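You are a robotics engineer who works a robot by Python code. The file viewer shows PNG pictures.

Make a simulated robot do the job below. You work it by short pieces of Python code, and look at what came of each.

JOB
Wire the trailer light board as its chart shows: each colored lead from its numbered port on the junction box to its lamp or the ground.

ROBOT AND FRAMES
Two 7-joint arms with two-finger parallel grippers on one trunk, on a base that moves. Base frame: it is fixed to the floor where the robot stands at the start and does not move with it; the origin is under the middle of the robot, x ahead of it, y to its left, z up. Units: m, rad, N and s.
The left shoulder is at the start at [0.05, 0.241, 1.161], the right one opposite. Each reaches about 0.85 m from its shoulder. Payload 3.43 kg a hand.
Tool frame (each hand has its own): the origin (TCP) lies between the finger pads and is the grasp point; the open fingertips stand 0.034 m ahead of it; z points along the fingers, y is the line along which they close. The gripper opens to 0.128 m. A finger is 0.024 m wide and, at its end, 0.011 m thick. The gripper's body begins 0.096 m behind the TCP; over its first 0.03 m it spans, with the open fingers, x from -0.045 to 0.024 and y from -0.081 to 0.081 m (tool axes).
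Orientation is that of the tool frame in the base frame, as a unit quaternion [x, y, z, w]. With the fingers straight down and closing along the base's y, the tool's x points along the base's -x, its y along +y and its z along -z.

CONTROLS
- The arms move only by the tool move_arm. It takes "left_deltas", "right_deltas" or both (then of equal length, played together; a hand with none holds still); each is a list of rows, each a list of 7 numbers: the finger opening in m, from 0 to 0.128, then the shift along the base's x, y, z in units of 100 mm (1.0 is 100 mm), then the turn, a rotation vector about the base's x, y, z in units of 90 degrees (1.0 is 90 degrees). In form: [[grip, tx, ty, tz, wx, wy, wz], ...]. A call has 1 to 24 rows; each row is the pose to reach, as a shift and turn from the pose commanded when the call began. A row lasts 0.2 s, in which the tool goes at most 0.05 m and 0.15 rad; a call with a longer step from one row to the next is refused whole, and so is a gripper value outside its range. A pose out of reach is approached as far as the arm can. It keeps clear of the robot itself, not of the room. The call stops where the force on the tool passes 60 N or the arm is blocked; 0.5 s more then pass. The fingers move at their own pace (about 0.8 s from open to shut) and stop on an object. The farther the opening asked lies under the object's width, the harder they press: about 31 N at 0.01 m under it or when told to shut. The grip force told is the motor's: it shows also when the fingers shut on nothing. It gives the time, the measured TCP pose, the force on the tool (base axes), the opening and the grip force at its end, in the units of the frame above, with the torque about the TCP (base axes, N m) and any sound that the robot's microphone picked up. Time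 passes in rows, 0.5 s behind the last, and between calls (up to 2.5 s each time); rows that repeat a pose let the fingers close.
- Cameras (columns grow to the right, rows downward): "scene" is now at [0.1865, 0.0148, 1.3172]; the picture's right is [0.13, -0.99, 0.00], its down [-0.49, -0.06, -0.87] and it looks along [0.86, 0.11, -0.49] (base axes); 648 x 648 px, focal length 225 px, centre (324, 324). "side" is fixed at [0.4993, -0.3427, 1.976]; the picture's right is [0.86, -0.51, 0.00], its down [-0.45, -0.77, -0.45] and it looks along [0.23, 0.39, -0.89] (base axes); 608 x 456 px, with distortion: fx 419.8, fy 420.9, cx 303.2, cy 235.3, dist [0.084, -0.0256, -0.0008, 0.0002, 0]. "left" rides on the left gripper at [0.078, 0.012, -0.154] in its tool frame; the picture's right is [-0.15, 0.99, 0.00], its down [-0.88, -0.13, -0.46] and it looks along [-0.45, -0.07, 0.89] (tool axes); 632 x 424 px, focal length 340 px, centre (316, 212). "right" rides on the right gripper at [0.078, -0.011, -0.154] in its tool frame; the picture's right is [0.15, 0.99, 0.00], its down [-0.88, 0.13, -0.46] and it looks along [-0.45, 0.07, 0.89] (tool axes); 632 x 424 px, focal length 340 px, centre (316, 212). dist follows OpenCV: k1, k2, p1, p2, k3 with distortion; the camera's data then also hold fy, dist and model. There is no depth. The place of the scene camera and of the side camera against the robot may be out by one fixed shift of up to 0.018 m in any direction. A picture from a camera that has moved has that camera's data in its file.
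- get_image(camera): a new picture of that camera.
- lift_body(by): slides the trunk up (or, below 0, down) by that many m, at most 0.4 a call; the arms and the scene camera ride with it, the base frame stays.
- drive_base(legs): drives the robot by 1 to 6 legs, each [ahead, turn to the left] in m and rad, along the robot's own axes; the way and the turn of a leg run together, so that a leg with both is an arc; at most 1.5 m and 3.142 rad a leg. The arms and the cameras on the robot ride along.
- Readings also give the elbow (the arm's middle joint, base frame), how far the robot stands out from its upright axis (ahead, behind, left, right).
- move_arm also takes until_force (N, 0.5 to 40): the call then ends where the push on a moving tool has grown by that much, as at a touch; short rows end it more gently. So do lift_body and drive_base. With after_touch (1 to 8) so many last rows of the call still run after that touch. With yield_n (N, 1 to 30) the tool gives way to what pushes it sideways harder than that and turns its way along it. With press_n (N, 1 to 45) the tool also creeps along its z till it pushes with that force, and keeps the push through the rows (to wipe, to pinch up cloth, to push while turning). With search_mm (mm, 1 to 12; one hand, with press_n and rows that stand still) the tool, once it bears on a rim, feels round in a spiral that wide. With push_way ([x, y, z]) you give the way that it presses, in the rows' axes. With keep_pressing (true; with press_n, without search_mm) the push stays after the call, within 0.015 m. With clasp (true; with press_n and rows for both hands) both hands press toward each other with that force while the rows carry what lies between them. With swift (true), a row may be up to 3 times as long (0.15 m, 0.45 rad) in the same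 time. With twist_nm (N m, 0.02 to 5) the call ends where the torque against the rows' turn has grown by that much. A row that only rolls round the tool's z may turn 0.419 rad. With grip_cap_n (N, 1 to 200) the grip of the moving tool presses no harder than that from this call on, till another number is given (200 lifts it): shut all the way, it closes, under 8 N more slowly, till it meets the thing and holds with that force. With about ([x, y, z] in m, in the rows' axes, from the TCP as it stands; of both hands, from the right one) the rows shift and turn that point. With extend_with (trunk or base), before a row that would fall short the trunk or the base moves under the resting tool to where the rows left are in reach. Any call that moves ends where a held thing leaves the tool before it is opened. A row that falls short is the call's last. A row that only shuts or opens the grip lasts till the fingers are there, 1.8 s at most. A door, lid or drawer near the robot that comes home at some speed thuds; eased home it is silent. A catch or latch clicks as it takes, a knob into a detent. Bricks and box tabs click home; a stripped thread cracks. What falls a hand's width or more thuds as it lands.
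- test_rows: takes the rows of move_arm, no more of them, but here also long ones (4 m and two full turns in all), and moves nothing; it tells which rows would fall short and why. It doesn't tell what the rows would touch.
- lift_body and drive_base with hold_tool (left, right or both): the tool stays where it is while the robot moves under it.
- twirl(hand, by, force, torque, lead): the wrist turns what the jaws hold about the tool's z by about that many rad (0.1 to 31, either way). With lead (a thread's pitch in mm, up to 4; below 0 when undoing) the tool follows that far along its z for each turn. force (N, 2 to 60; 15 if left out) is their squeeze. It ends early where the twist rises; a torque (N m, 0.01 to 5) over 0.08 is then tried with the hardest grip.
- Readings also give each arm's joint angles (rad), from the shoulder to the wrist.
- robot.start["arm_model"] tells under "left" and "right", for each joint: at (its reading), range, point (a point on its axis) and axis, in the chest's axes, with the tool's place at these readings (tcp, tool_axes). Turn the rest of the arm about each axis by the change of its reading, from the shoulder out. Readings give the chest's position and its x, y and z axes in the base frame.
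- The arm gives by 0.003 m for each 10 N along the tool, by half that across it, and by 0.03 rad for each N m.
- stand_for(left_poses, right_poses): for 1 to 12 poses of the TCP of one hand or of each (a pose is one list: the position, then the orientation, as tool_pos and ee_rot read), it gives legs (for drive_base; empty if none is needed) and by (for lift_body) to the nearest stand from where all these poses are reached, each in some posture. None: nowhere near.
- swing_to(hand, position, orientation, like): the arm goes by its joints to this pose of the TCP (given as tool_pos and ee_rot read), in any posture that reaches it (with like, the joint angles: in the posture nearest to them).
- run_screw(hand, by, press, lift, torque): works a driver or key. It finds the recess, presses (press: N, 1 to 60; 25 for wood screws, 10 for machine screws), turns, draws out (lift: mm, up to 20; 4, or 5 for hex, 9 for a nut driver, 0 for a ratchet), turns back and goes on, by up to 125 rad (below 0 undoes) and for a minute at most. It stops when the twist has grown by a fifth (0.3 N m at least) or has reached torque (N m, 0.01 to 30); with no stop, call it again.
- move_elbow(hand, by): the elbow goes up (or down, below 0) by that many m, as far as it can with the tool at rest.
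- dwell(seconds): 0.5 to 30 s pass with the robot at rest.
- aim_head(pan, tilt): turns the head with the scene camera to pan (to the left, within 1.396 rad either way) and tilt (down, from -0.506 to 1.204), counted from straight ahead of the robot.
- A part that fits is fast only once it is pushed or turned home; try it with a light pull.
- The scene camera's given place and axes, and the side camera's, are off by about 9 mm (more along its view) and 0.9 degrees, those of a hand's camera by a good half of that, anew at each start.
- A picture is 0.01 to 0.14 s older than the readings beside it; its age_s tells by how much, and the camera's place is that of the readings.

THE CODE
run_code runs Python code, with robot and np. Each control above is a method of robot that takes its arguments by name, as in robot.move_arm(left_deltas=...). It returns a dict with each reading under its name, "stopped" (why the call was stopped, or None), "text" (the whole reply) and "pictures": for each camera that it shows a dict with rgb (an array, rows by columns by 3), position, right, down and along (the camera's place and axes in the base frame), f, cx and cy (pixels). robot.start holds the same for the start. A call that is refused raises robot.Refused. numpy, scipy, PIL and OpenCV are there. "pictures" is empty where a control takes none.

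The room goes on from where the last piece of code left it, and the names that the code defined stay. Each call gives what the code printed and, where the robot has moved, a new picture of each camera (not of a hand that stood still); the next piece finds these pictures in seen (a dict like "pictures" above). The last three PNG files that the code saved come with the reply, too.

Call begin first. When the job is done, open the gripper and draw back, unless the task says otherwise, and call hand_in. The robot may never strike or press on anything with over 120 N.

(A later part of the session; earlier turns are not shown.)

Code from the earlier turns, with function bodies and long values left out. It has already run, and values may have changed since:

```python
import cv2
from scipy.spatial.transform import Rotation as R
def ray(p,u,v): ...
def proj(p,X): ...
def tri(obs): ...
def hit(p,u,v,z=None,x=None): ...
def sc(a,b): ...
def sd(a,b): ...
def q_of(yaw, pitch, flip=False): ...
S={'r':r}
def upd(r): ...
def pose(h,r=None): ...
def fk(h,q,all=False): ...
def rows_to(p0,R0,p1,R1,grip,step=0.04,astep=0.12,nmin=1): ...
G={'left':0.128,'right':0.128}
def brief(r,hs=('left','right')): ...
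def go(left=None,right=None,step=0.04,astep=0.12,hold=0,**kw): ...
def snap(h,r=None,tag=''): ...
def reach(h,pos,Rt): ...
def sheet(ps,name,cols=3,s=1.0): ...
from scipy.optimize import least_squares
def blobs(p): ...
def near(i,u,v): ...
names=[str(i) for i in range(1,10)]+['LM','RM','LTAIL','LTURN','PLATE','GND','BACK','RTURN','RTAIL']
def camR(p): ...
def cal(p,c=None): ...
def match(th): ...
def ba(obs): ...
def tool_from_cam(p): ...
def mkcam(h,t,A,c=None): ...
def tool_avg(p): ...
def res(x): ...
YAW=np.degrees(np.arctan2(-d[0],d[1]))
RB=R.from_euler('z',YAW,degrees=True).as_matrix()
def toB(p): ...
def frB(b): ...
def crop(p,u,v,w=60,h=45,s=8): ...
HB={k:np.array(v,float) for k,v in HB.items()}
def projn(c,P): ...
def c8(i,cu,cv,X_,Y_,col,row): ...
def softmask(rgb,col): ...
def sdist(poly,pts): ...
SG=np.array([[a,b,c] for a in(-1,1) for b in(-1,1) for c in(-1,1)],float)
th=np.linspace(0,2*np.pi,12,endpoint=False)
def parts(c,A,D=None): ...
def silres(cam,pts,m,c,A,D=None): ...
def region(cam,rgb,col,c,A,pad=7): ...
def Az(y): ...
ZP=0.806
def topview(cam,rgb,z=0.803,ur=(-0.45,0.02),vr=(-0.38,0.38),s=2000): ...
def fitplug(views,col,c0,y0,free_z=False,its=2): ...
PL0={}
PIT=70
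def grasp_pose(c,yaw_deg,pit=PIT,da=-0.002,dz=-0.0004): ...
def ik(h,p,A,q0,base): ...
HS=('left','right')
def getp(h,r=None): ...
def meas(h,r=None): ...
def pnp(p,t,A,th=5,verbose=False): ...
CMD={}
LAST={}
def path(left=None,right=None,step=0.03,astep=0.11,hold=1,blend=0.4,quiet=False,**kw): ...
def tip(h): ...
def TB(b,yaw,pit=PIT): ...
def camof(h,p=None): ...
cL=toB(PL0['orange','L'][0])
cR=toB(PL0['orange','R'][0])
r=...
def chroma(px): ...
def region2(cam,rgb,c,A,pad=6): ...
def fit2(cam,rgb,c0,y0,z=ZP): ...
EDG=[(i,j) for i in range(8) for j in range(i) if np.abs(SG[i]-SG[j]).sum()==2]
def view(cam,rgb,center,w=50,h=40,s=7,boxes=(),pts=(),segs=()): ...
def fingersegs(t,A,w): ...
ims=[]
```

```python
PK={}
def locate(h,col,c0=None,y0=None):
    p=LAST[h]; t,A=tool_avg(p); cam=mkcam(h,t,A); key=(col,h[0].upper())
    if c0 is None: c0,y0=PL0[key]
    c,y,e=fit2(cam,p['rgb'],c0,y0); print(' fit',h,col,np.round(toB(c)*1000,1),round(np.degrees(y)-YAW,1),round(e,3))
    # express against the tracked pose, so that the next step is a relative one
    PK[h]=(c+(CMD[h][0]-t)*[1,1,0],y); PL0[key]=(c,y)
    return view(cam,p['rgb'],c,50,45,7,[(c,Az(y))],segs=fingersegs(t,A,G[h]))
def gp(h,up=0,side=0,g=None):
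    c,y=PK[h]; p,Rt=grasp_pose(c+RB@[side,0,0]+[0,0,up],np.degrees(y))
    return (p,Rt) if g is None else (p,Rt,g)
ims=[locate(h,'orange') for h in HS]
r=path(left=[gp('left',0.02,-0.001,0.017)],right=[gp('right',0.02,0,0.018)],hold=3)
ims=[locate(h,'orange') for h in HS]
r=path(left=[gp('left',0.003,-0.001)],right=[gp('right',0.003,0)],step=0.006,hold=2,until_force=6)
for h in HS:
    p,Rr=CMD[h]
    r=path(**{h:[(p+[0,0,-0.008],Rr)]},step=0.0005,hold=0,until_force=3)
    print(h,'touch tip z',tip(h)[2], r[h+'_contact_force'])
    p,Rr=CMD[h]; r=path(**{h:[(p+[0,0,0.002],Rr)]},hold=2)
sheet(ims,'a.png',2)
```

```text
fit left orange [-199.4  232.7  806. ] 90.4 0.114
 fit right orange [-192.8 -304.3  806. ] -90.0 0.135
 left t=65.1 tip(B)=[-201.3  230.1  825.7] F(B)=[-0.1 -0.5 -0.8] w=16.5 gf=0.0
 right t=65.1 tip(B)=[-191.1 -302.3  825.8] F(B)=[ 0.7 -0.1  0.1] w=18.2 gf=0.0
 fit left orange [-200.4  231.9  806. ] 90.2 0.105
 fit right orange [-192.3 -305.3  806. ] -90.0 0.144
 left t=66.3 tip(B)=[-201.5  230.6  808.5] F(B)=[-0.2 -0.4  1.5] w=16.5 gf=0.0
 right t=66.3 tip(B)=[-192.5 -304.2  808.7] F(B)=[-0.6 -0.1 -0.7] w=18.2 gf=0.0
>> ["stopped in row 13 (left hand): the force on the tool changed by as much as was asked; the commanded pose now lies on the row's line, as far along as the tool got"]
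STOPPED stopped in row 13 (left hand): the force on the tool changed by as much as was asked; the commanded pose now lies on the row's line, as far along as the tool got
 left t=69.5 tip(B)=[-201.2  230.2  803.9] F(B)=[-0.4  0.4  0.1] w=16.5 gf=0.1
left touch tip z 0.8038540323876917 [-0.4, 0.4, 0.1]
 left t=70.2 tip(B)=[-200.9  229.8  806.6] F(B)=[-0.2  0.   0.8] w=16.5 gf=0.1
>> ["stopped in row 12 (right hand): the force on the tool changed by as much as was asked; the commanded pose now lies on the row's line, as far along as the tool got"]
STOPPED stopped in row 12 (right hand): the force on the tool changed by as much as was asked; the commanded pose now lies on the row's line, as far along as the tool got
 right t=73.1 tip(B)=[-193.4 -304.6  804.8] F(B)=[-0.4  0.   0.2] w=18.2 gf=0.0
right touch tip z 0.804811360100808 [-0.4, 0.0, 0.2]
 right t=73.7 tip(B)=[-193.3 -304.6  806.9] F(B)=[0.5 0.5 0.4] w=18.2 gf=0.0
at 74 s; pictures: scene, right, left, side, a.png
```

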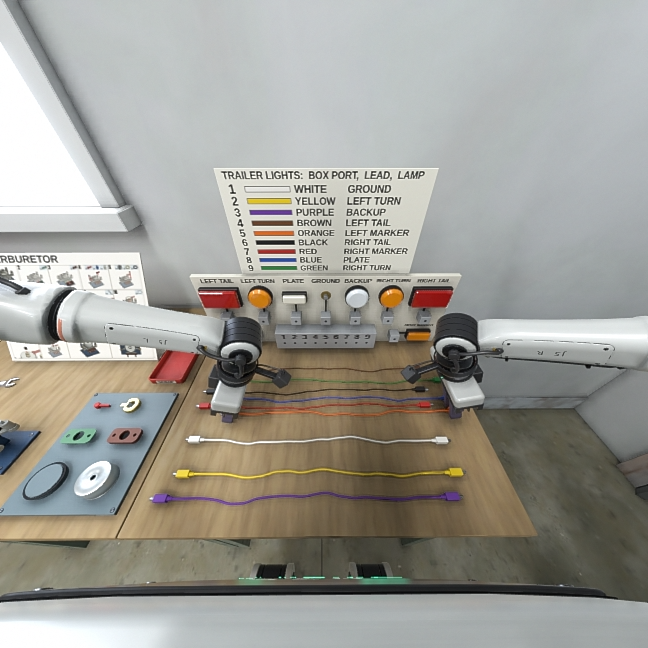

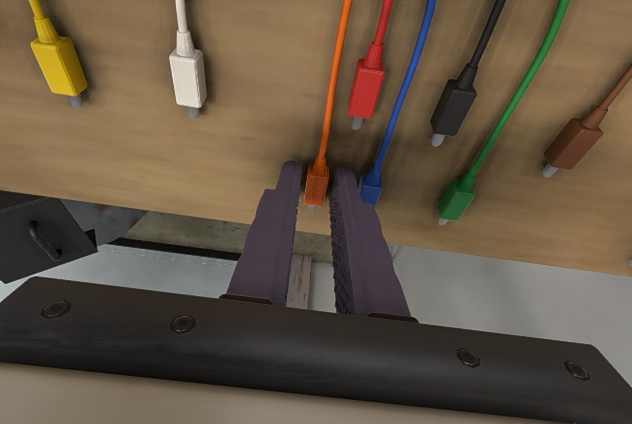

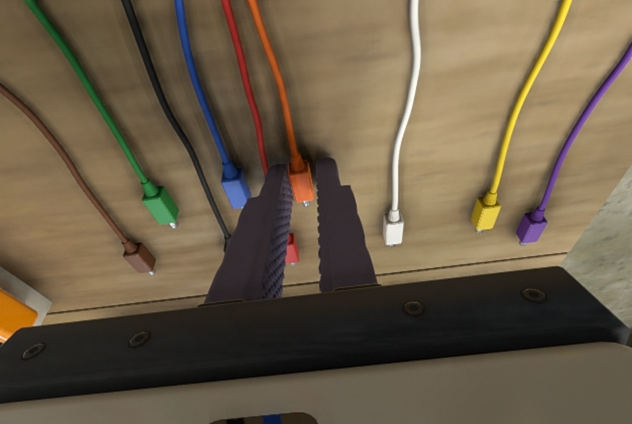

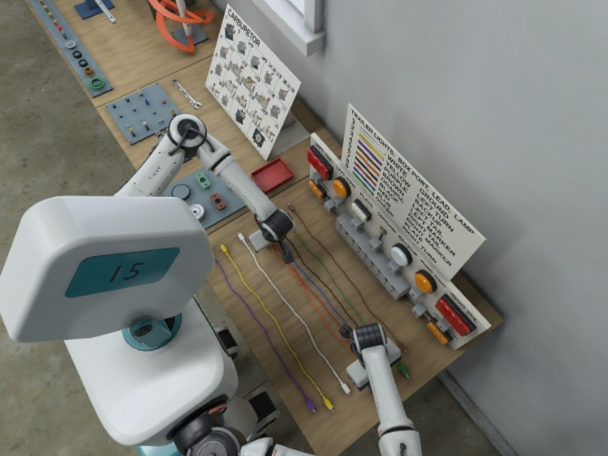

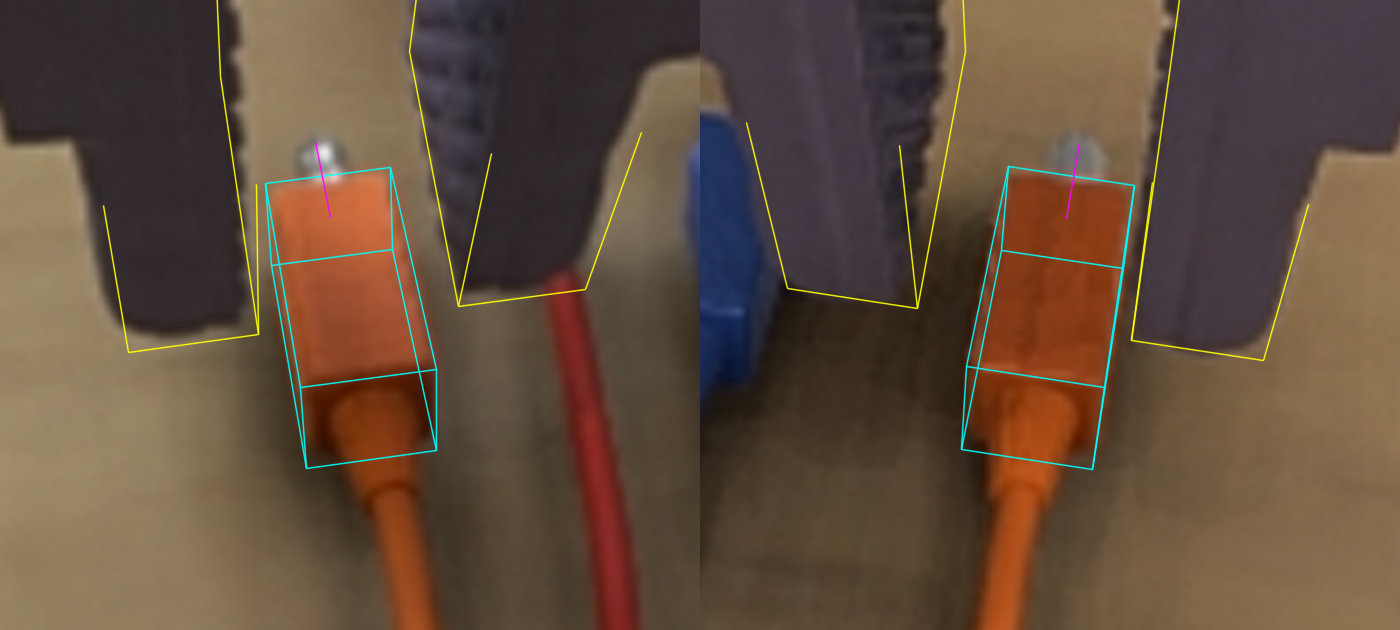

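```python
def setz(h,z):
    p,Rr=CMD[h]; T=p+0.034*Rr.as_matrix()[:,2]; return p+[0,0,z-T[2]],Rr
def shift(h,db,g=None):
    p,Rr=CMD[h]; w=(p+RB@np.array(db,float),Rr); return w if g is None else w+(g,)
r=path(left=[gp('left',-0.0003,0)],right=[gp('right',-0.0003,0)],hold=2)
r=path(left=[shift('left',[0,0,0],0.0)],right=[shift('right',[0,0,0],0.0)],hold=4)
INH={}; GIM={}
def inhand(h):
    # plug frame in the tool frame, from the bench plane and the located plug; centred between the pads
    t,Rr=CMD[h]; A=Rr.as_matrix(); c,y=PK[h]; cl=A.T@(c-t); cl[1]=0
    a=np.cross(A[:,1],[0,0,1]); a/=np.linalg.norm(a); Ap=np.c_[a,A[:,1],np.cross(a,A[:,1])]
    INH[h]=(cl,A.T@Ap); GIM[h]=LAST[h]; print(' in hand',h,cl*1000)
def hview(h,p=None,w=40,hh=40,s=8,extra=()):
    p=p or LAST[h]; t,A=tool_avg(p); cam=mkcam(h,t,A); cl,Al=INH[h]
    return view(cam,p['rgb'],t+A@cl,w,hh,s,[(t+A@cl,A@Al)],pts=extra)
for h in HS: inhand(h)
ims=[hview(h) for h in HS]
r=path(left=[shift('left',[0,-0.004,0.03])],right=[shift('right',[0,0.004,0.03])],step=0.01,hold=2)
ims+=[hview(h) for h in HS]
sheet(ims,'a.png',2)
```

```text
left t=74.4 tip(B)=[-200.8  230.3  805.3] F(B)=[-0.8 -0.   1.5] w=16.4 gf=0.1
 right t=74.4 tip(B)=[-193.1 -303.6  805.1] F(B)=[ 0.8 -0.3 -0.5] w=18.2 gf=0.2
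 left t=76.0 tip(B)=[-200.8  230.2  805.4] F(B)=[-0.2  0.   1. ] w=11.0 gf=30.6
 right t=76.0 tip(B)=[-192.8 -302.8  804.7] F(B)=[-0.7 -0.1  0. ] w=10.9 gf=30.8
 in hand left [-2.0098  0.     34.0324]
 in hand right [-2.3253  0.     33.8186]
 left t=77.3 tip(B)=[-200.4  226.3  835.5] F(B)=[ 1.7 -0.6 -0.4] w=11.0 gf=30.8
 right t=77.3 tip(B)=[-193.  -298.6  834.1] F(B)=[-0.6  0.9  0. ] w=10.9 gf=31.2
at 77 s; pictures: scene, right, left, side, a.png
```

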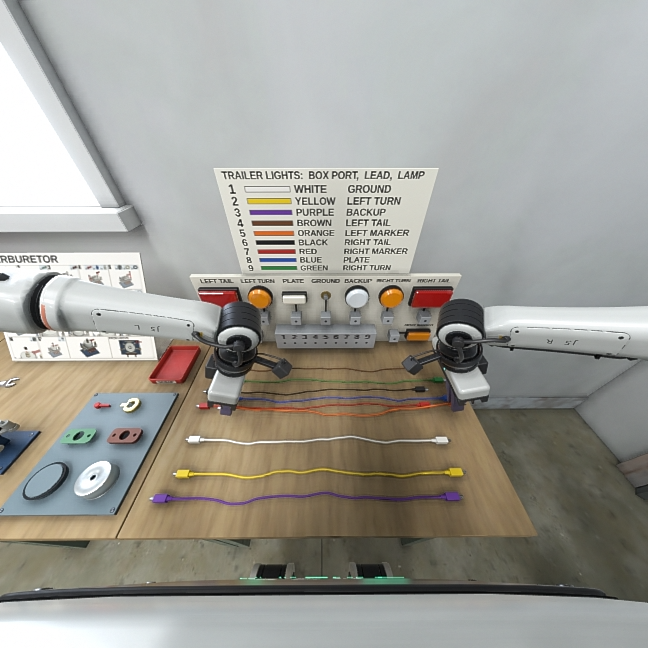

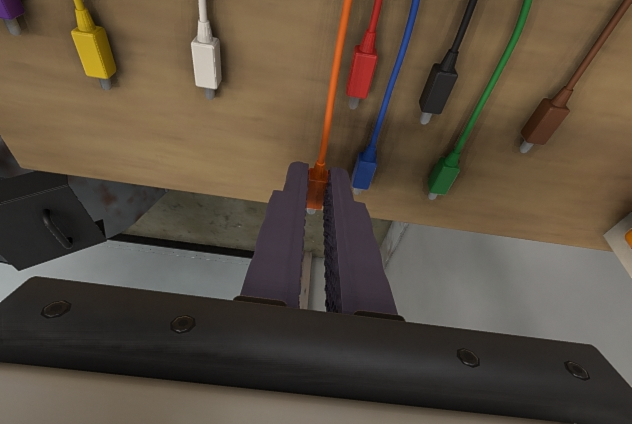

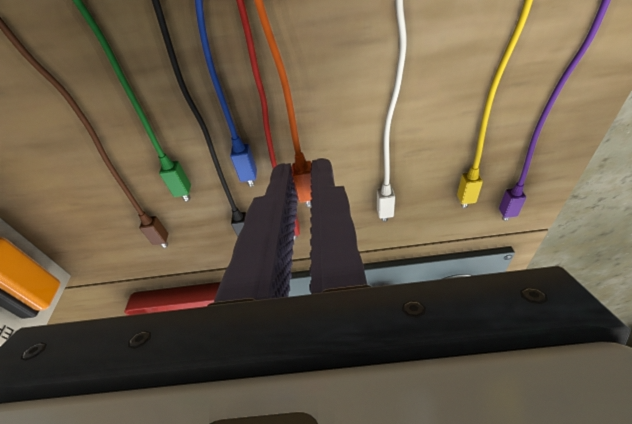

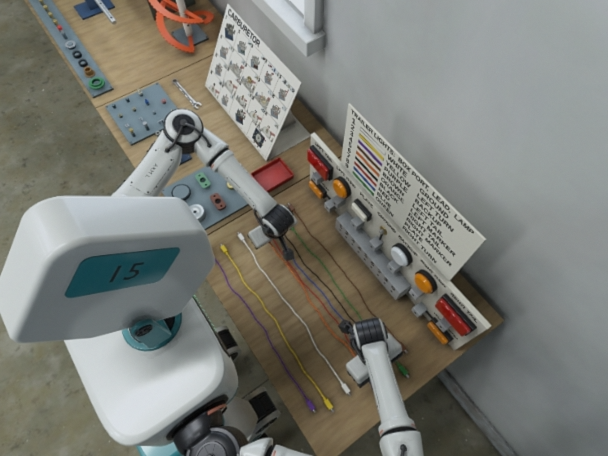

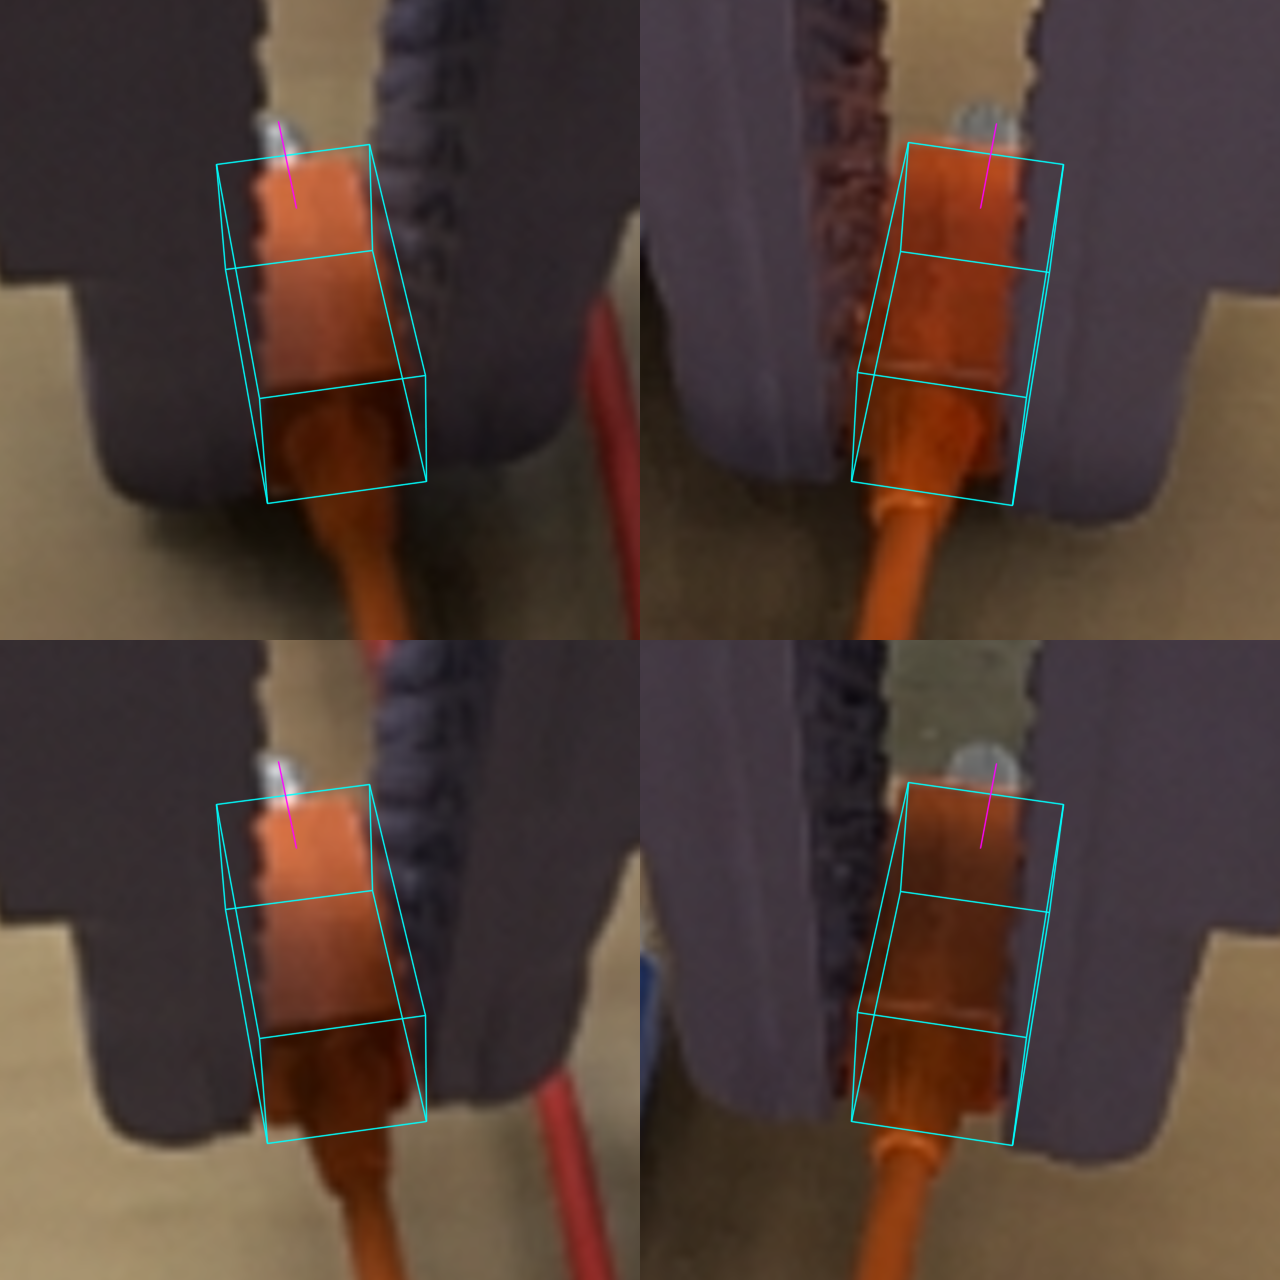

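```python
LAT={'left':0.0003,'right':0.0008}
for h in HS: INH[h][0][1]=LAT[h]
def PB(h,b,yaw=0):
    """tool pose that puts the held plug's front face centre at board coords b, level, along the board normal"""
    cl,Al=INH[h]; Ap=R.from_euler('z',YAW+yaw,degrees=True).as_matrix(); A=Ap@Al.T
    return frB(b)-Ap[:,0]*0.012-A@cl,R.from_matrix(A)
r=path(left=[TB([-0.2,0.225,0.90],90),TB([-0.17,0.24,0.98],45),PB('left',[-0.10,0.24,0.98])],
       right=[TB([-0.193,-0.27,0.90],-90),TB([-0.17,-0.16,0.98],-45),PB('right',[-0.10,-0.03,0.98])],hold=2)
```

```text
left t=81.6 tip(B)=[-113.6  238.9  979.9] F(B)=[-0.5 -0.5 -0.2] w=11.0 gf=31.0
 right t=81.6 tip(B)=[-113.3  -29.8  980.4] F(B)=[-0.4  0.6  0.2] w=10.9 gf=31.0
at 82 s; pictures: scene, right, left, side
```

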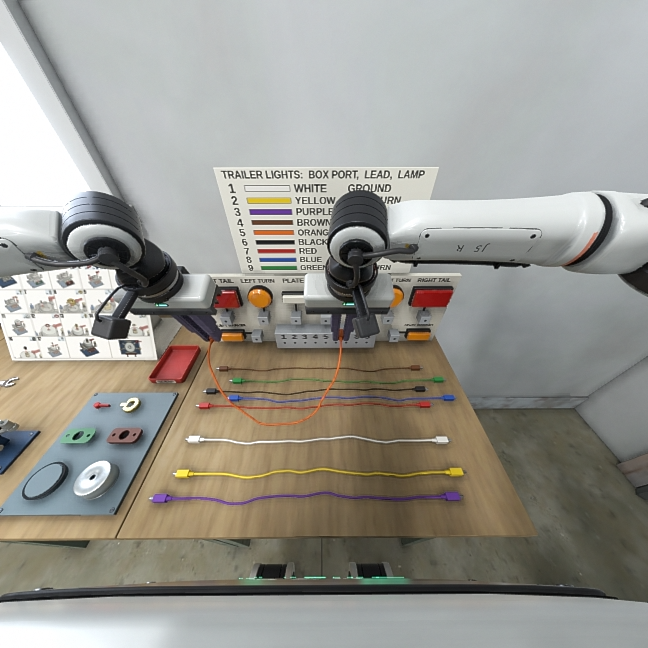

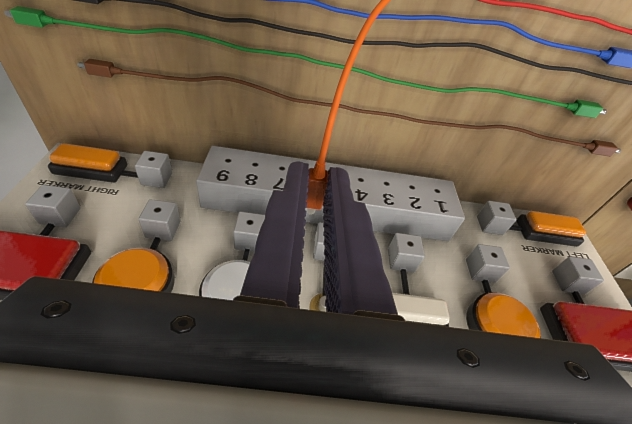

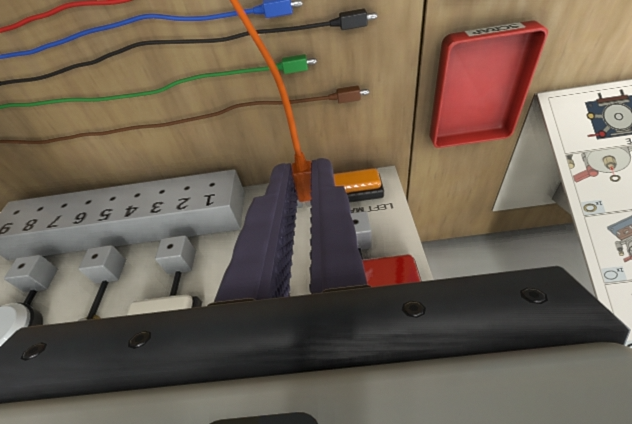

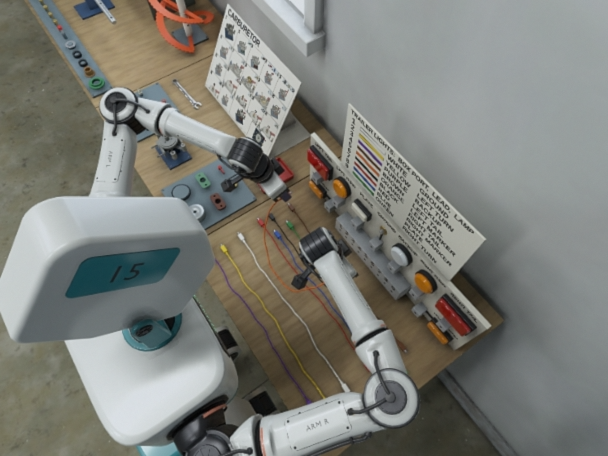

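```python
def plug_now(h,verbose=True):
    p=LAST[h]; t,A=tool_avg(p); t2,A2,u=pnp(p,t,A,verbose=verbose); cl,Al=INH[h]; Ap=A2@Al
    face=t2+A2@cl+Ap[:,0]*0.012; ax=Ap[:,0]@RB
    return toB(face),ax,(t2,A2,u)
def aview(h,n,st=None):
    p=LAST[h]; t2,A2,u=st or plug_now(h,False)[2]; cam=mkcam(h,t2,A2); cl,Al=INH[h]
    return view(cam,p['rgb'],t2+A2@cl+(A2@Al)[:,0]*0.012,45,45,7,[(t2+A2@cl,A2@Al)],pts=[frB(HB[k]) for k in names])
def align(h,n,gap,its=2,tol=0.0003):
    for i in range(its+1):
        f,ax,st=plug_now(h); tipp=f+ax*0.011; err=HB[n]+[-gap+0.011,0,0]-tipp
        print('  align',n,'err mm',np.round(err*1000,2),'axis',np.round(ax,3))
        if i==its or (np.abs(err[1:]).max()<tol and abs(err[0])<0.001): break
        path(**{h:[shift(h,err)]},step=0.005,hold=2,blend=0,quiet=True)
    return aview(h,n,st)
r=path(left=[PB('left',[-0.06,0.235,0.92]),PB('left',[-0.05,0.235,0.88])],right=[PB('right',[-0.04,0,0.88]),PB('right',HB['5']+[-0.022,0,0])],hold=2)
ims=[aview('right','5')]
ims.append(align('right','5',0.015))
sheet(ims,'a.png',2)
```

```text
left t=83.9 tip(B)=[-64.4 235.7 878.5] F(B)=[1.  0.8 0.8] w=11.0 gf=31.7
 right t=83.9 tip(B)=[-35.7  -1.7 837.6] F(B)=[ 0.7 -0.2  0.2] w=10.9 gf=30.9
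pnp right ['1', '2', '3', '7', '8', '9', 'LM'] [ 0.2625  0.1658 -1.1138  0.2435  0.078   1.4753] 0.039772415398608534
  align 5 err mm [6.3  0.79 0.37] axis [ 1.    -0.003 -0.002]
pnp right ['1', '2', '3', '7', '8', '9', 'LM'] [ 0.1322 -0.5056  0.46    1.1978  0.009  -0.7237] 0.023444530608645226
  align 5 err mm [ 0.76 -0.26  0.36] axis [ 1.    -0.002 -0.002]
pnp right ['1', '2', '3', '7', '8', '9', 'LM'] [-0.082   0.2785 -0.5833 -0.1185  0.0872  0.9552] 0.031079680849431628
  align 5 err mm [-0.29 -0.17 -0.61] axis [ 1.    -0.003 -0.002]
at 86 s; pictures: scene, right, left, side, a.png
```

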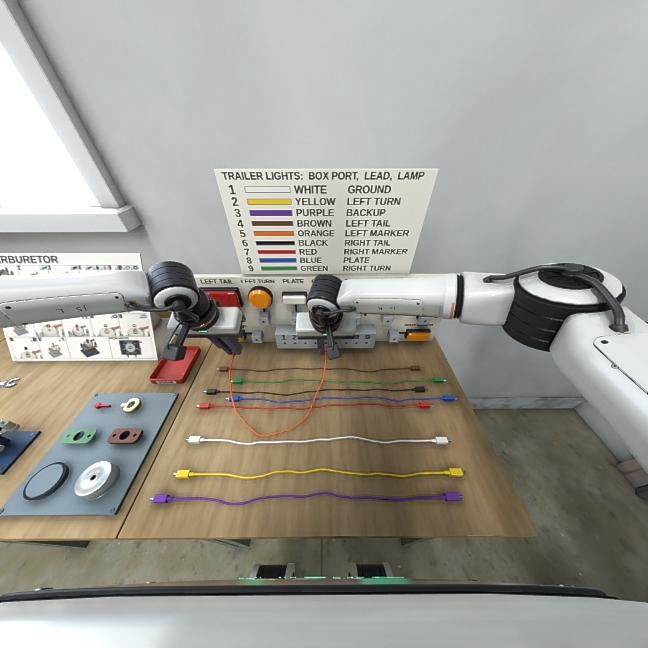

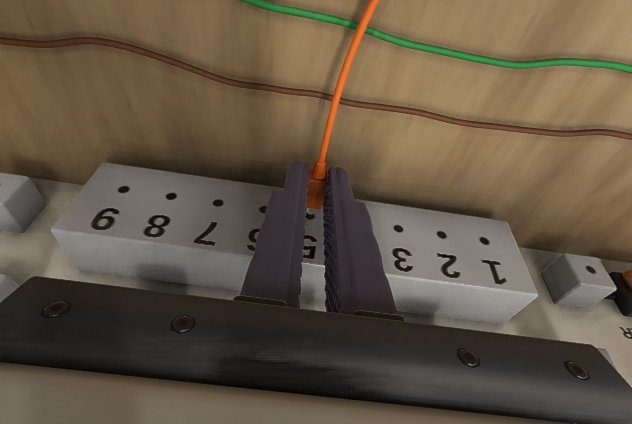

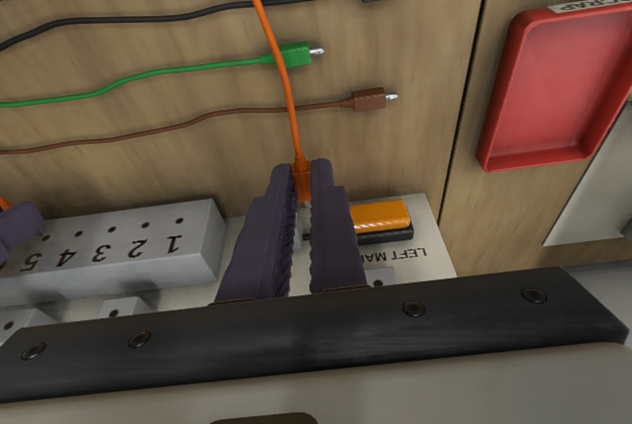

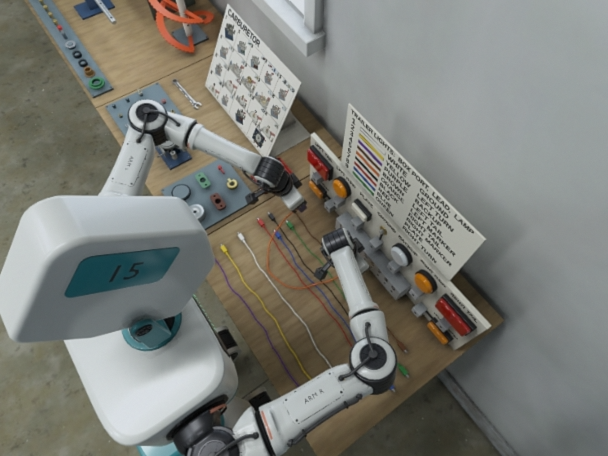

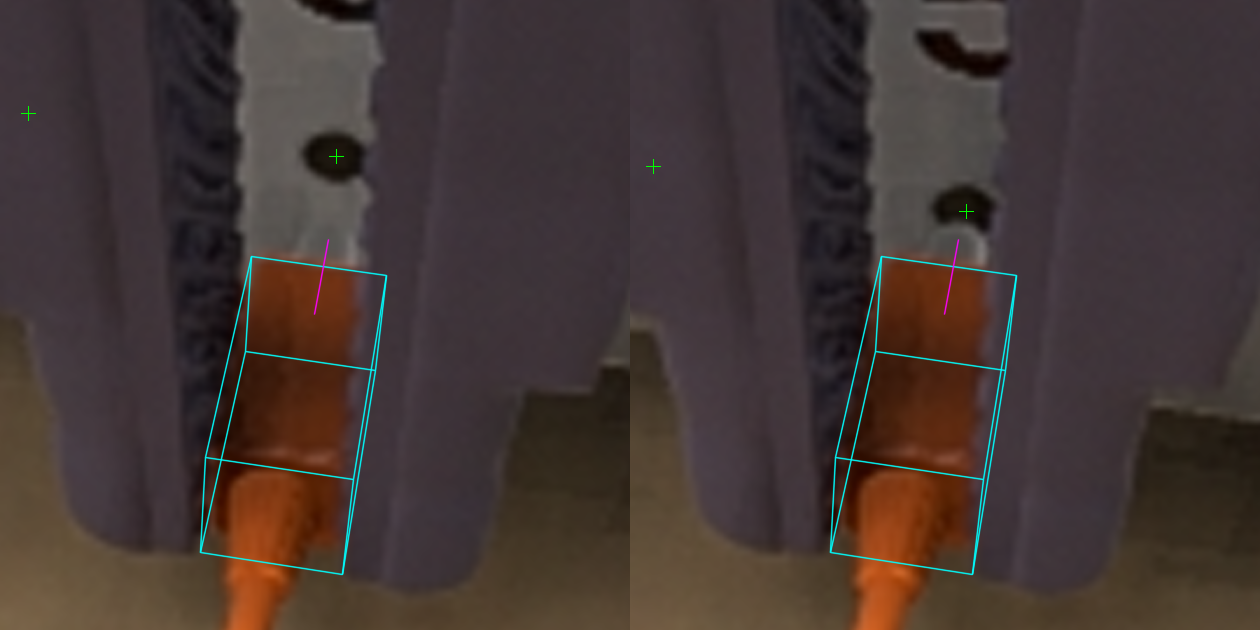

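```python
def Fb(h,r=None): return np.array((r or S['r'])[h+'_contact_force'])@RB
path(right=[shift('right',[0,0,-0.0003])],hold=0,blend=0,quiet=True)
for i in range(11):
    r=path(right=[shift('right',[0.0015,0,0])],hold=2,blend=0,quiet=True)
    f,ax,st=plug_now('right',False); F=Fb('right'); print(i,np.round((f-HB['5'])*1000,1),np.round(F,1),np.round(np.array(r['right_ft_torque'])@RB,2))
    if np.linalg.norm(F)>14 or r['stopped']: break
print(r['text'])
sheet([aview('right','5')],'a.png',1)
```

```text
0 [-13.7  -0.7   0.6] [-0.5  0.3  0.2] [ 0.02 -0.   -0.01]
1 [-11.8   0.5   0.5] [-0.8 -0.8  0.2] [ 0.01 -0.    0.03]
2 [-10.3   0.   -0.3] [ 0.3  0.5 -1.7] [-0.01  0.03  0.04]
3 [-9.8  0.  -0.2] [-1.3  0.8 -1.6] [0.05 0.16 0.02]
4 [-8.4  0.  -0.3] [-2.3 -0.  -2.1] [0.01 0.17 0.03]
5 [-7.6  0.1 -0.2] [-3.2 -0.5 -2.1] [-0.01  0.18 -0.01]
6 [-6.8  0.  -0.3] [-5.2 -0.1 -2.1] [-0.01  0.23  0.02]
7 [-6.   0.  -0.3] [-8.  -1.1  0.4] [-0.02  0.2  -0.06]
!! pose error right [-3.9118  0.7365 -1.1966]
8 [-5.6  0.  -0.3] [-7.4 -1.4  0.7] [-0.02  0.17 -0.05]
!! pose error right [-4.949   0.0428 -0.1048]
9 [-5.   0.  -0.3] [-9.3 -1.6  0.9] [-0.06  0.24 -0.06]
!! pose error right [-4.3195 -0.2476 -0.3444]
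10 [-2.6  0.  -0.3] [-7.6  0.2 -1.4] [-0.06  0.31 -0.02]
time_s: 93.5
left_tool_pos: [0.8049, 0.2269, 0.9127]
left_ee_rot: [-0.039, 0.984, 0.004, 0.174]
left_contact_force: [-0.2, 0.3, -0.2]
left_mean force: [-0.28, -0.18, -0.41]
left_ft_torque: [-0.01, 0.02, -0.01]
left_grip_width: 0.011
left_grasp_force: 31.1
left_joint angles: [1.761, 0.827, -1.92, 1.848, -1.815, 1.155, -2.053]
left_elbow: [0.5286, 0.4409, 1.2016]
right_tool_pos: [0.8726, -0.0045, 0.8694]
right_ee_rot: [-0.039, 0.985, 0.003, 0.166]
right_contact_force: [-7.6, -0.4, -1.4]
right_mean force: [-7.86, -2.02, -0.64]
right_ft_torque: [-0.08, 0.3, -0.02]
right_grip_width: 0.0109
right_grasp_force: 31.1
right_joint angles: [1.566, 0.154, -1.81, 1.302, -1.838, 1.22, -1.904]
right_elbow: [0.6788, -0.2753, 1.1613]
right joints allow a turn about the tool's z of: [5.411, -1.047]
trunk travel left (down, up): [-0.336, 0.065]
robot x, y, heading: [0.297, -0.0377, 0.088]
stands out: [0.598, 0.28, 0.526, 0.336]
chest position: [0.2976, -0.0387, 1.165]
chest axes: [[0.9967, 0.0811, 0.0006], [-0.0811, 0.9967, 0.0001], [-0.0006, -0.0001, 1.0]]
head pan, tilt: [0.0, 0.752]
stops so far: 1
at 94 s; pictures: scene, right, side, a.png
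```

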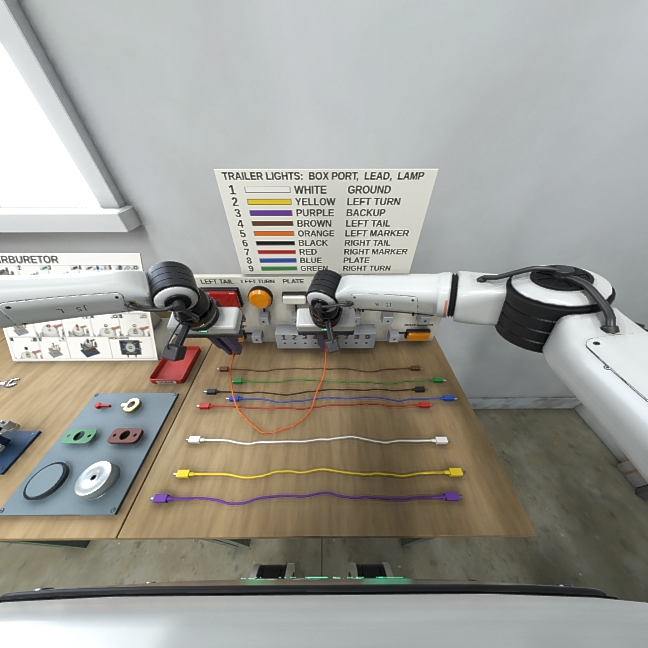

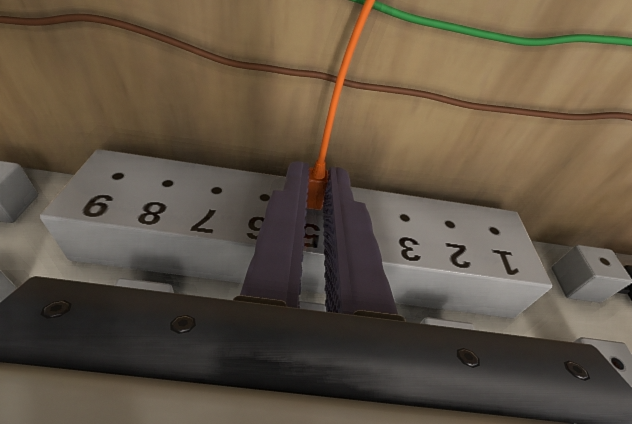

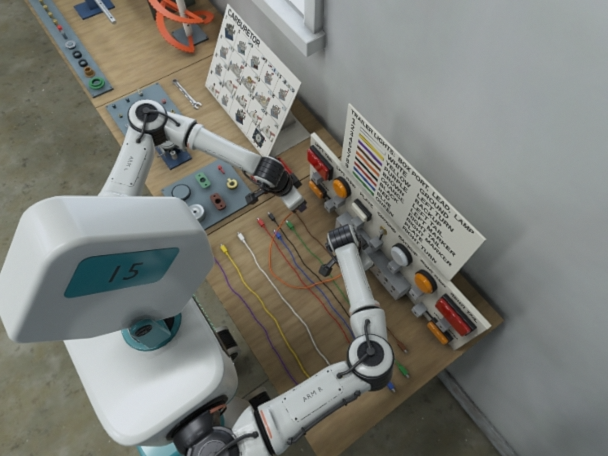

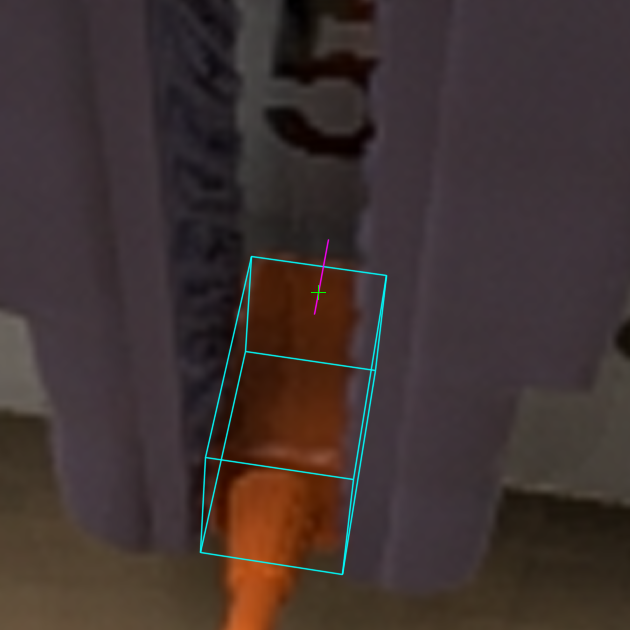

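```python
def Fb(h,r=None):
    r=r or S['r']; return np.array(r.get(h+'_mean force',r[h+'_contact_force']))@RB
for i in range(6):
    r=path(right=[shift('right',[0.0015,0,0])],hold=3,blend=0,quiet=True)
    f,ax,st=plug_now('right',False); F=Fb('right'); print(i,np.round((f-HB['5'])*1000,1),np.round(F,1),np.round(np.array(r['right_ft_torque'])@RB,2))
    if np.linalg.norm(F)>17 or r['stopped']: break
print(r['text'][-400:])
sheet([aview('right','5')],'a.png',1)
```

```text
!! pose error right [-4.191   0.0269 -0.6728]
>> ['heard: snap']
0 [-0.9  0.  -0.3] [-8.6 -0.5 -0.9] [-0.06  0.28 -0.04]
!! pose error right [-5.6165 -0.073  -0.5591]
1 [-0.8  0.  -0.3] [-9.8 -1.6 -0.5] [-0.04  0.35 -0.05]
!! pose error right [-6.2514 -0.2625 -0.3099]
2 [-0.8 -0.  -0.3] [-13.5  -0.7   0. ] [-0.05  0.35  0.01]
!! pose error right [-8.5548 -0.6077 -0.4163]
3 [-0.8  0.  -0.3] [-16.   -2.6   0.2] [-0.07  0.42 -0.05]
!! pose error right [-10.1445  -0.9289  -0.3857]
4 [-0.8 -0.  -0.3] [-19.4  -3.5   0.8] [-0.11  0.42 -0.07]
bow: [0.6782, -0.2723, 1.1586]
right joints allow a turn about the tool's z of: [5.411, -1.047]
trunk travel left (down, up): [-0.336, 0.065]
robot x, y, heading: [0.2969, -0.0378, 0.086]
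stands out: [0.6, 0.28, 0.526, 0.333]
chest position: [0.296, -0.0377, 1.1656]
chest axes: [[0.9967, 0.081, 0.0019], [-0.081, 0.9967, 0.0003], [-0.0018, -0.0005, 1.0]]
head pan, tilt: [0.0, 0.752]
stops so far: 1
at 98 s; pictures: scene, side, a.png
```

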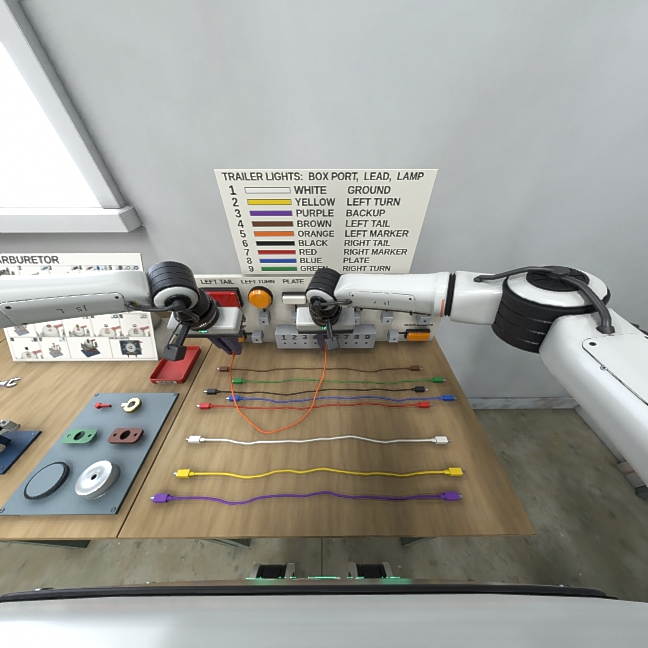

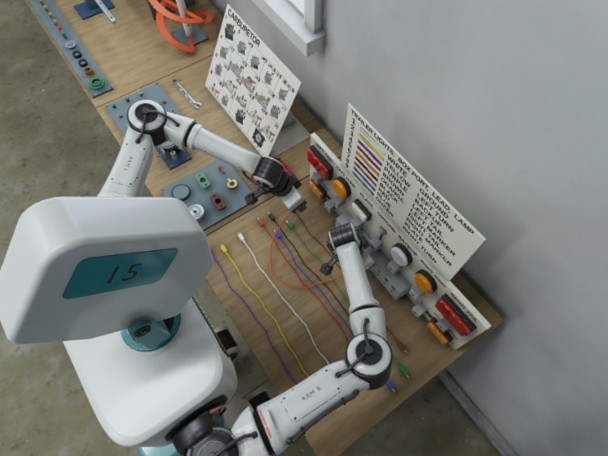

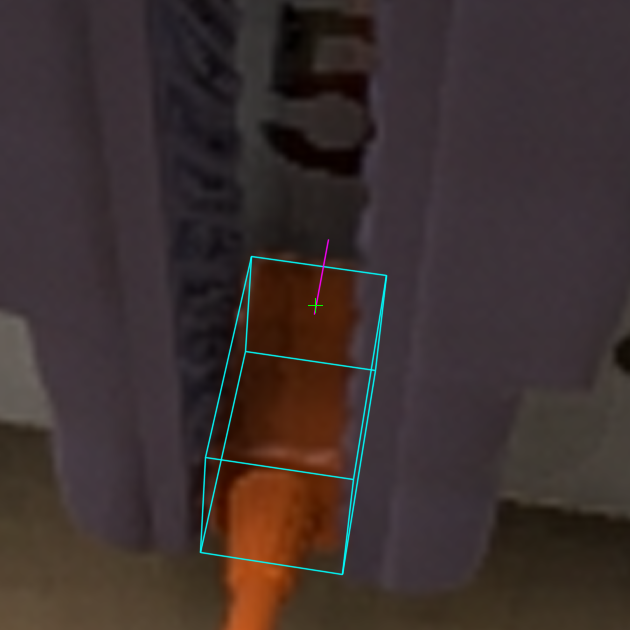

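```python
def relax(h):
    t,A=tool_avg(LAST[h]); w=(t,CMD[h][1])
    # command the place where the tool really is
    return path(**{h:[w]},step=0.004,hold=3,blend=0,quiet=True)
r=relax('right'); print('relaxed',Fb('right'),np.round((plug_now('right',False)[0]-HB['5'])*1000,1))
r=path(right=[shift('right',[-0.002,0,0])],hold=3,blend=0,quiet=True); print('pull',Fb('right'),np.round((plug_now('right',False)[0]-HB['5'])*1000,1))
r=path(right=[shift('right',[0.002,0,0])],hold=3,blend=0,quiet=True); print('back',Fb('right'))
r=path(right=[shift('right',[0,0,0],0.018)],hold=3,blend=0)
r=path(right=[shift('right',[-0.008,0,0.025]),shift('right',[-0.04,0,0.06])],step=0.012,hold=2)
p=LAST['right']; t,A=tool_avg(p); t,A,u=pnp(p,t,A,verbose=True); cam=mkcam('right',t,A)
sheet([view(cam,p['rgb'],frB(HB['5']),50,50,7,[(frB(HB['5']-[0.012,0,0]),RB)])],'a.png',1)
```

```text
relaxed [-0.724   0.5913 -3.28  ] [-0.8 -0.  -0.4]
pull [ 3.6118  1.3387 -3.66  ] [-0.8 -0.  -0.4]
back [-0.1226 -0.2709 -0.65  ]
 right t=102.7 tip(B)=[-16.   -1.1 836.4] F(B)=[-0.4  0.3  0.1] w=17.9 gf=0.0
 right t=104.8 tip(B)=[-54.4  -1.1 897.1] F(B)=[ 0.3 -0.   1.4] w=17.9 gf=0.1
pnp right ['1', '2', '3', '7', '8', '9', 'LM', 'RM', 'LTURN', 'PLATE', 'GND', 'BACK', 'RTURN'] [-0.1396 -0.0036 -0.1597  0.6041  0.7194 -0.0337] 0.05175068713701417
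at 105 s; pictures: scene, right, side, a.png
```

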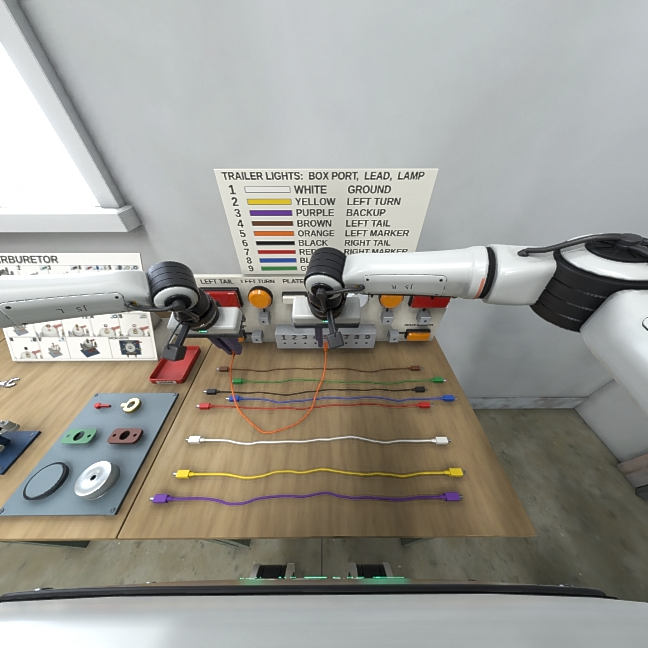

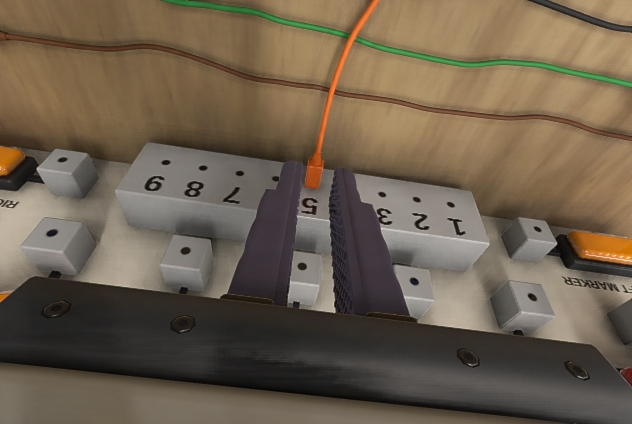

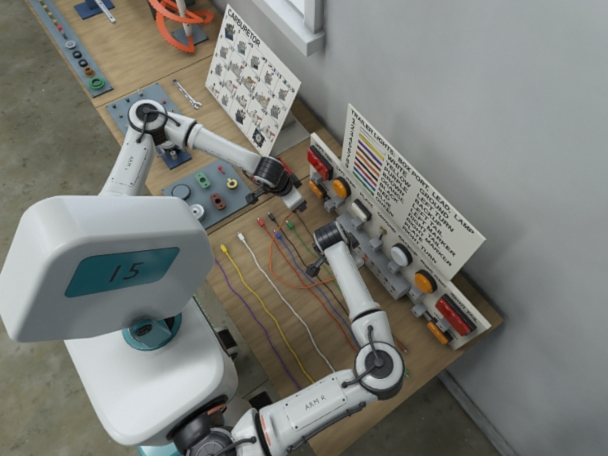

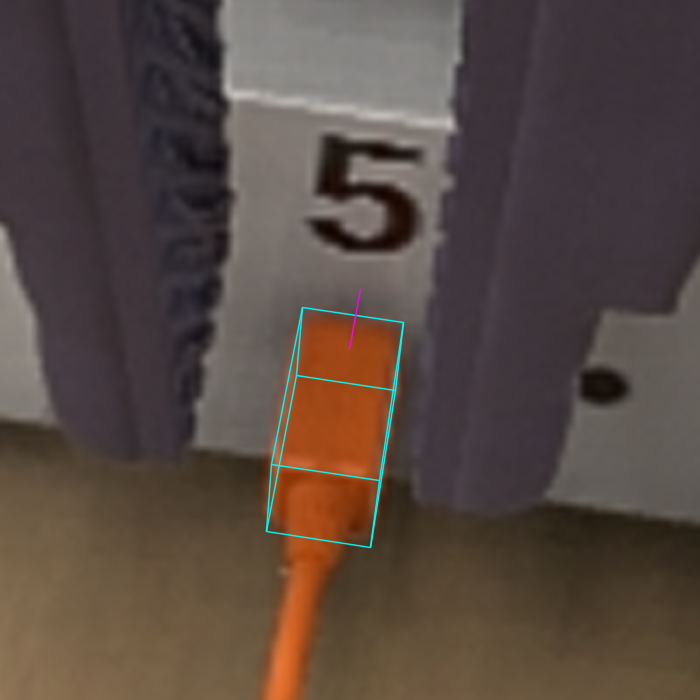

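```python
import io, contextlib
def qpath(**kw):
    b=io.StringIO()
    with contextlib.redirect_stdout(b): r=path(quiet=True,**kw)
    out=[l for l in b.getvalue().split('\n') if l and not l.startswith('!! pose')]
    if out: print('   ',out)
    return r
ZOFF={'left':0.0,'right':-0.0003}
def align(h,n,gap,its=2,tol=0.00045):
    for i in range(its+1):
        f,ax,st=plug_now(h,False); tipp=f+ax*0.011; err=HB[n]+[-gap+0.011,0,ZOFF[h]]-tipp
        print('  align',n,'err mm',np.round(err*1000,2),'axis',np.round(ax,3),len(st[2]))
        if i==its or (np.abs(err[1:]).max()<tol and abs(err[0])<0.002): break
        path(**{h:[shift(h,err*[1,0.8,0.8] if i else err)]},step=0.005,hold=2,blend=0,quiet=True)
    return aview(h,n,st)
def push(h,n):
    snapd=False; log=[]
    for i in range(16):
        d=0.004 if i==0 else 0.002
        r=qpath(**{h:[shift(h,[d,0,0])]},step=0.001,hold=2,blend=0)
        f=plug_now(h,False)[0]-HB[n]; F=Fb(h); log.append((np.round(f*1000,1).tolist(),np.round(F,1).tolist()))
        if 'snap' in r['text']: snapd=True
        if r['stopped']: break
        if snapd and -F[0]>11.5: break
        if -F[0]>19 or (-F[0]>7 and f[0]<-0.0095): break
    for l in log: print('   ',l)
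    return snapd
def relax(h):
    t,A=tool_avg(LAST[h]); d=(t-CMD[h][0])@RB
    qpath(**{h:[shift(h,[d[0],0,0])]},step=0.003,hold=3,blend=0)
    F=Fb(h)
    if np.linalg.norm(F)>2: qpath(**{h:[shift(h,F*[0.0005,0.0003,0.0003])]},hold=3,blend=0)
def release(h,n,g=0.018):
    relax(h); F0=Fb(h); f0=plug_now(h,False)[0]
    qpath(**{h:[shift(h,[-0.002-max(0,-F0[0])*0.0005,0,0])]},hold=3,blend=0); F1=Fb(h); f1=plug_now(h,False)[0]
    print('  pull test',np.round(F0,1),np.round(F1,1),'moved',np.round((f1-f0)*1000,1))
    qpath(**{h:[shift(h,[max(F1[0],0)*0.0005,0,0])]},hold=2,blend=0)
    qpath(**{h:[shift(h,[0,0,0],g)]},hold=3,blend=0)
    path(**{h:[shift(h,[-0.008,0,0.025]),shift(h,[-0.04,0,0.06])]},step=0.012,hold=2)
    p=LAST[h]; t,A=tool_avg(p); t,A,u=pnp(p,t,A); cam=mkcam(h,t,A)
    return view(cam,p['rgb'],frB(HB[n]),45,45,7,[(frB(HB[n]-[0.012,0,0]),RB)])
r=path(right=[TB([-0.09,-0.12,0.95],0)])
r=path(left=[PB('left',HB['LM']+[-0.04,0,0.02]),PB('left',HB['LM']+[-0.022,0,0])],step=0.015,hold=2)
ims=[aview('left','LM')]; ims.append(align('left','LM',0.016)); sheet(ims,'a.png',2)
```

```text
right t=106.4 tip(B)=[ -89.4 -120.6  949. ] F(B)=[-0.4 -0.5 -0.3] w=17.9 gf=0.1
 left t=107.9 tip(B)=[-23.4 204.4 838.2] F(B)=[ 0.7 -0.6  0.2] w=11.0 gf=30.5
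  align LM err mm [ 5.44 -0.14  1.1 ] axis [ 1.    -0.003  0.004] 4
  align LM err mm [ 0.02  0.38 -0.49] axis [ 1.    -0.003  0.004] 4
  align LM err mm [ 0.1   0.31 -0.45] axis [ 1.    -0.003  0.004] 4
at 109 s; pictures: scene, right, left, side, a.png
```

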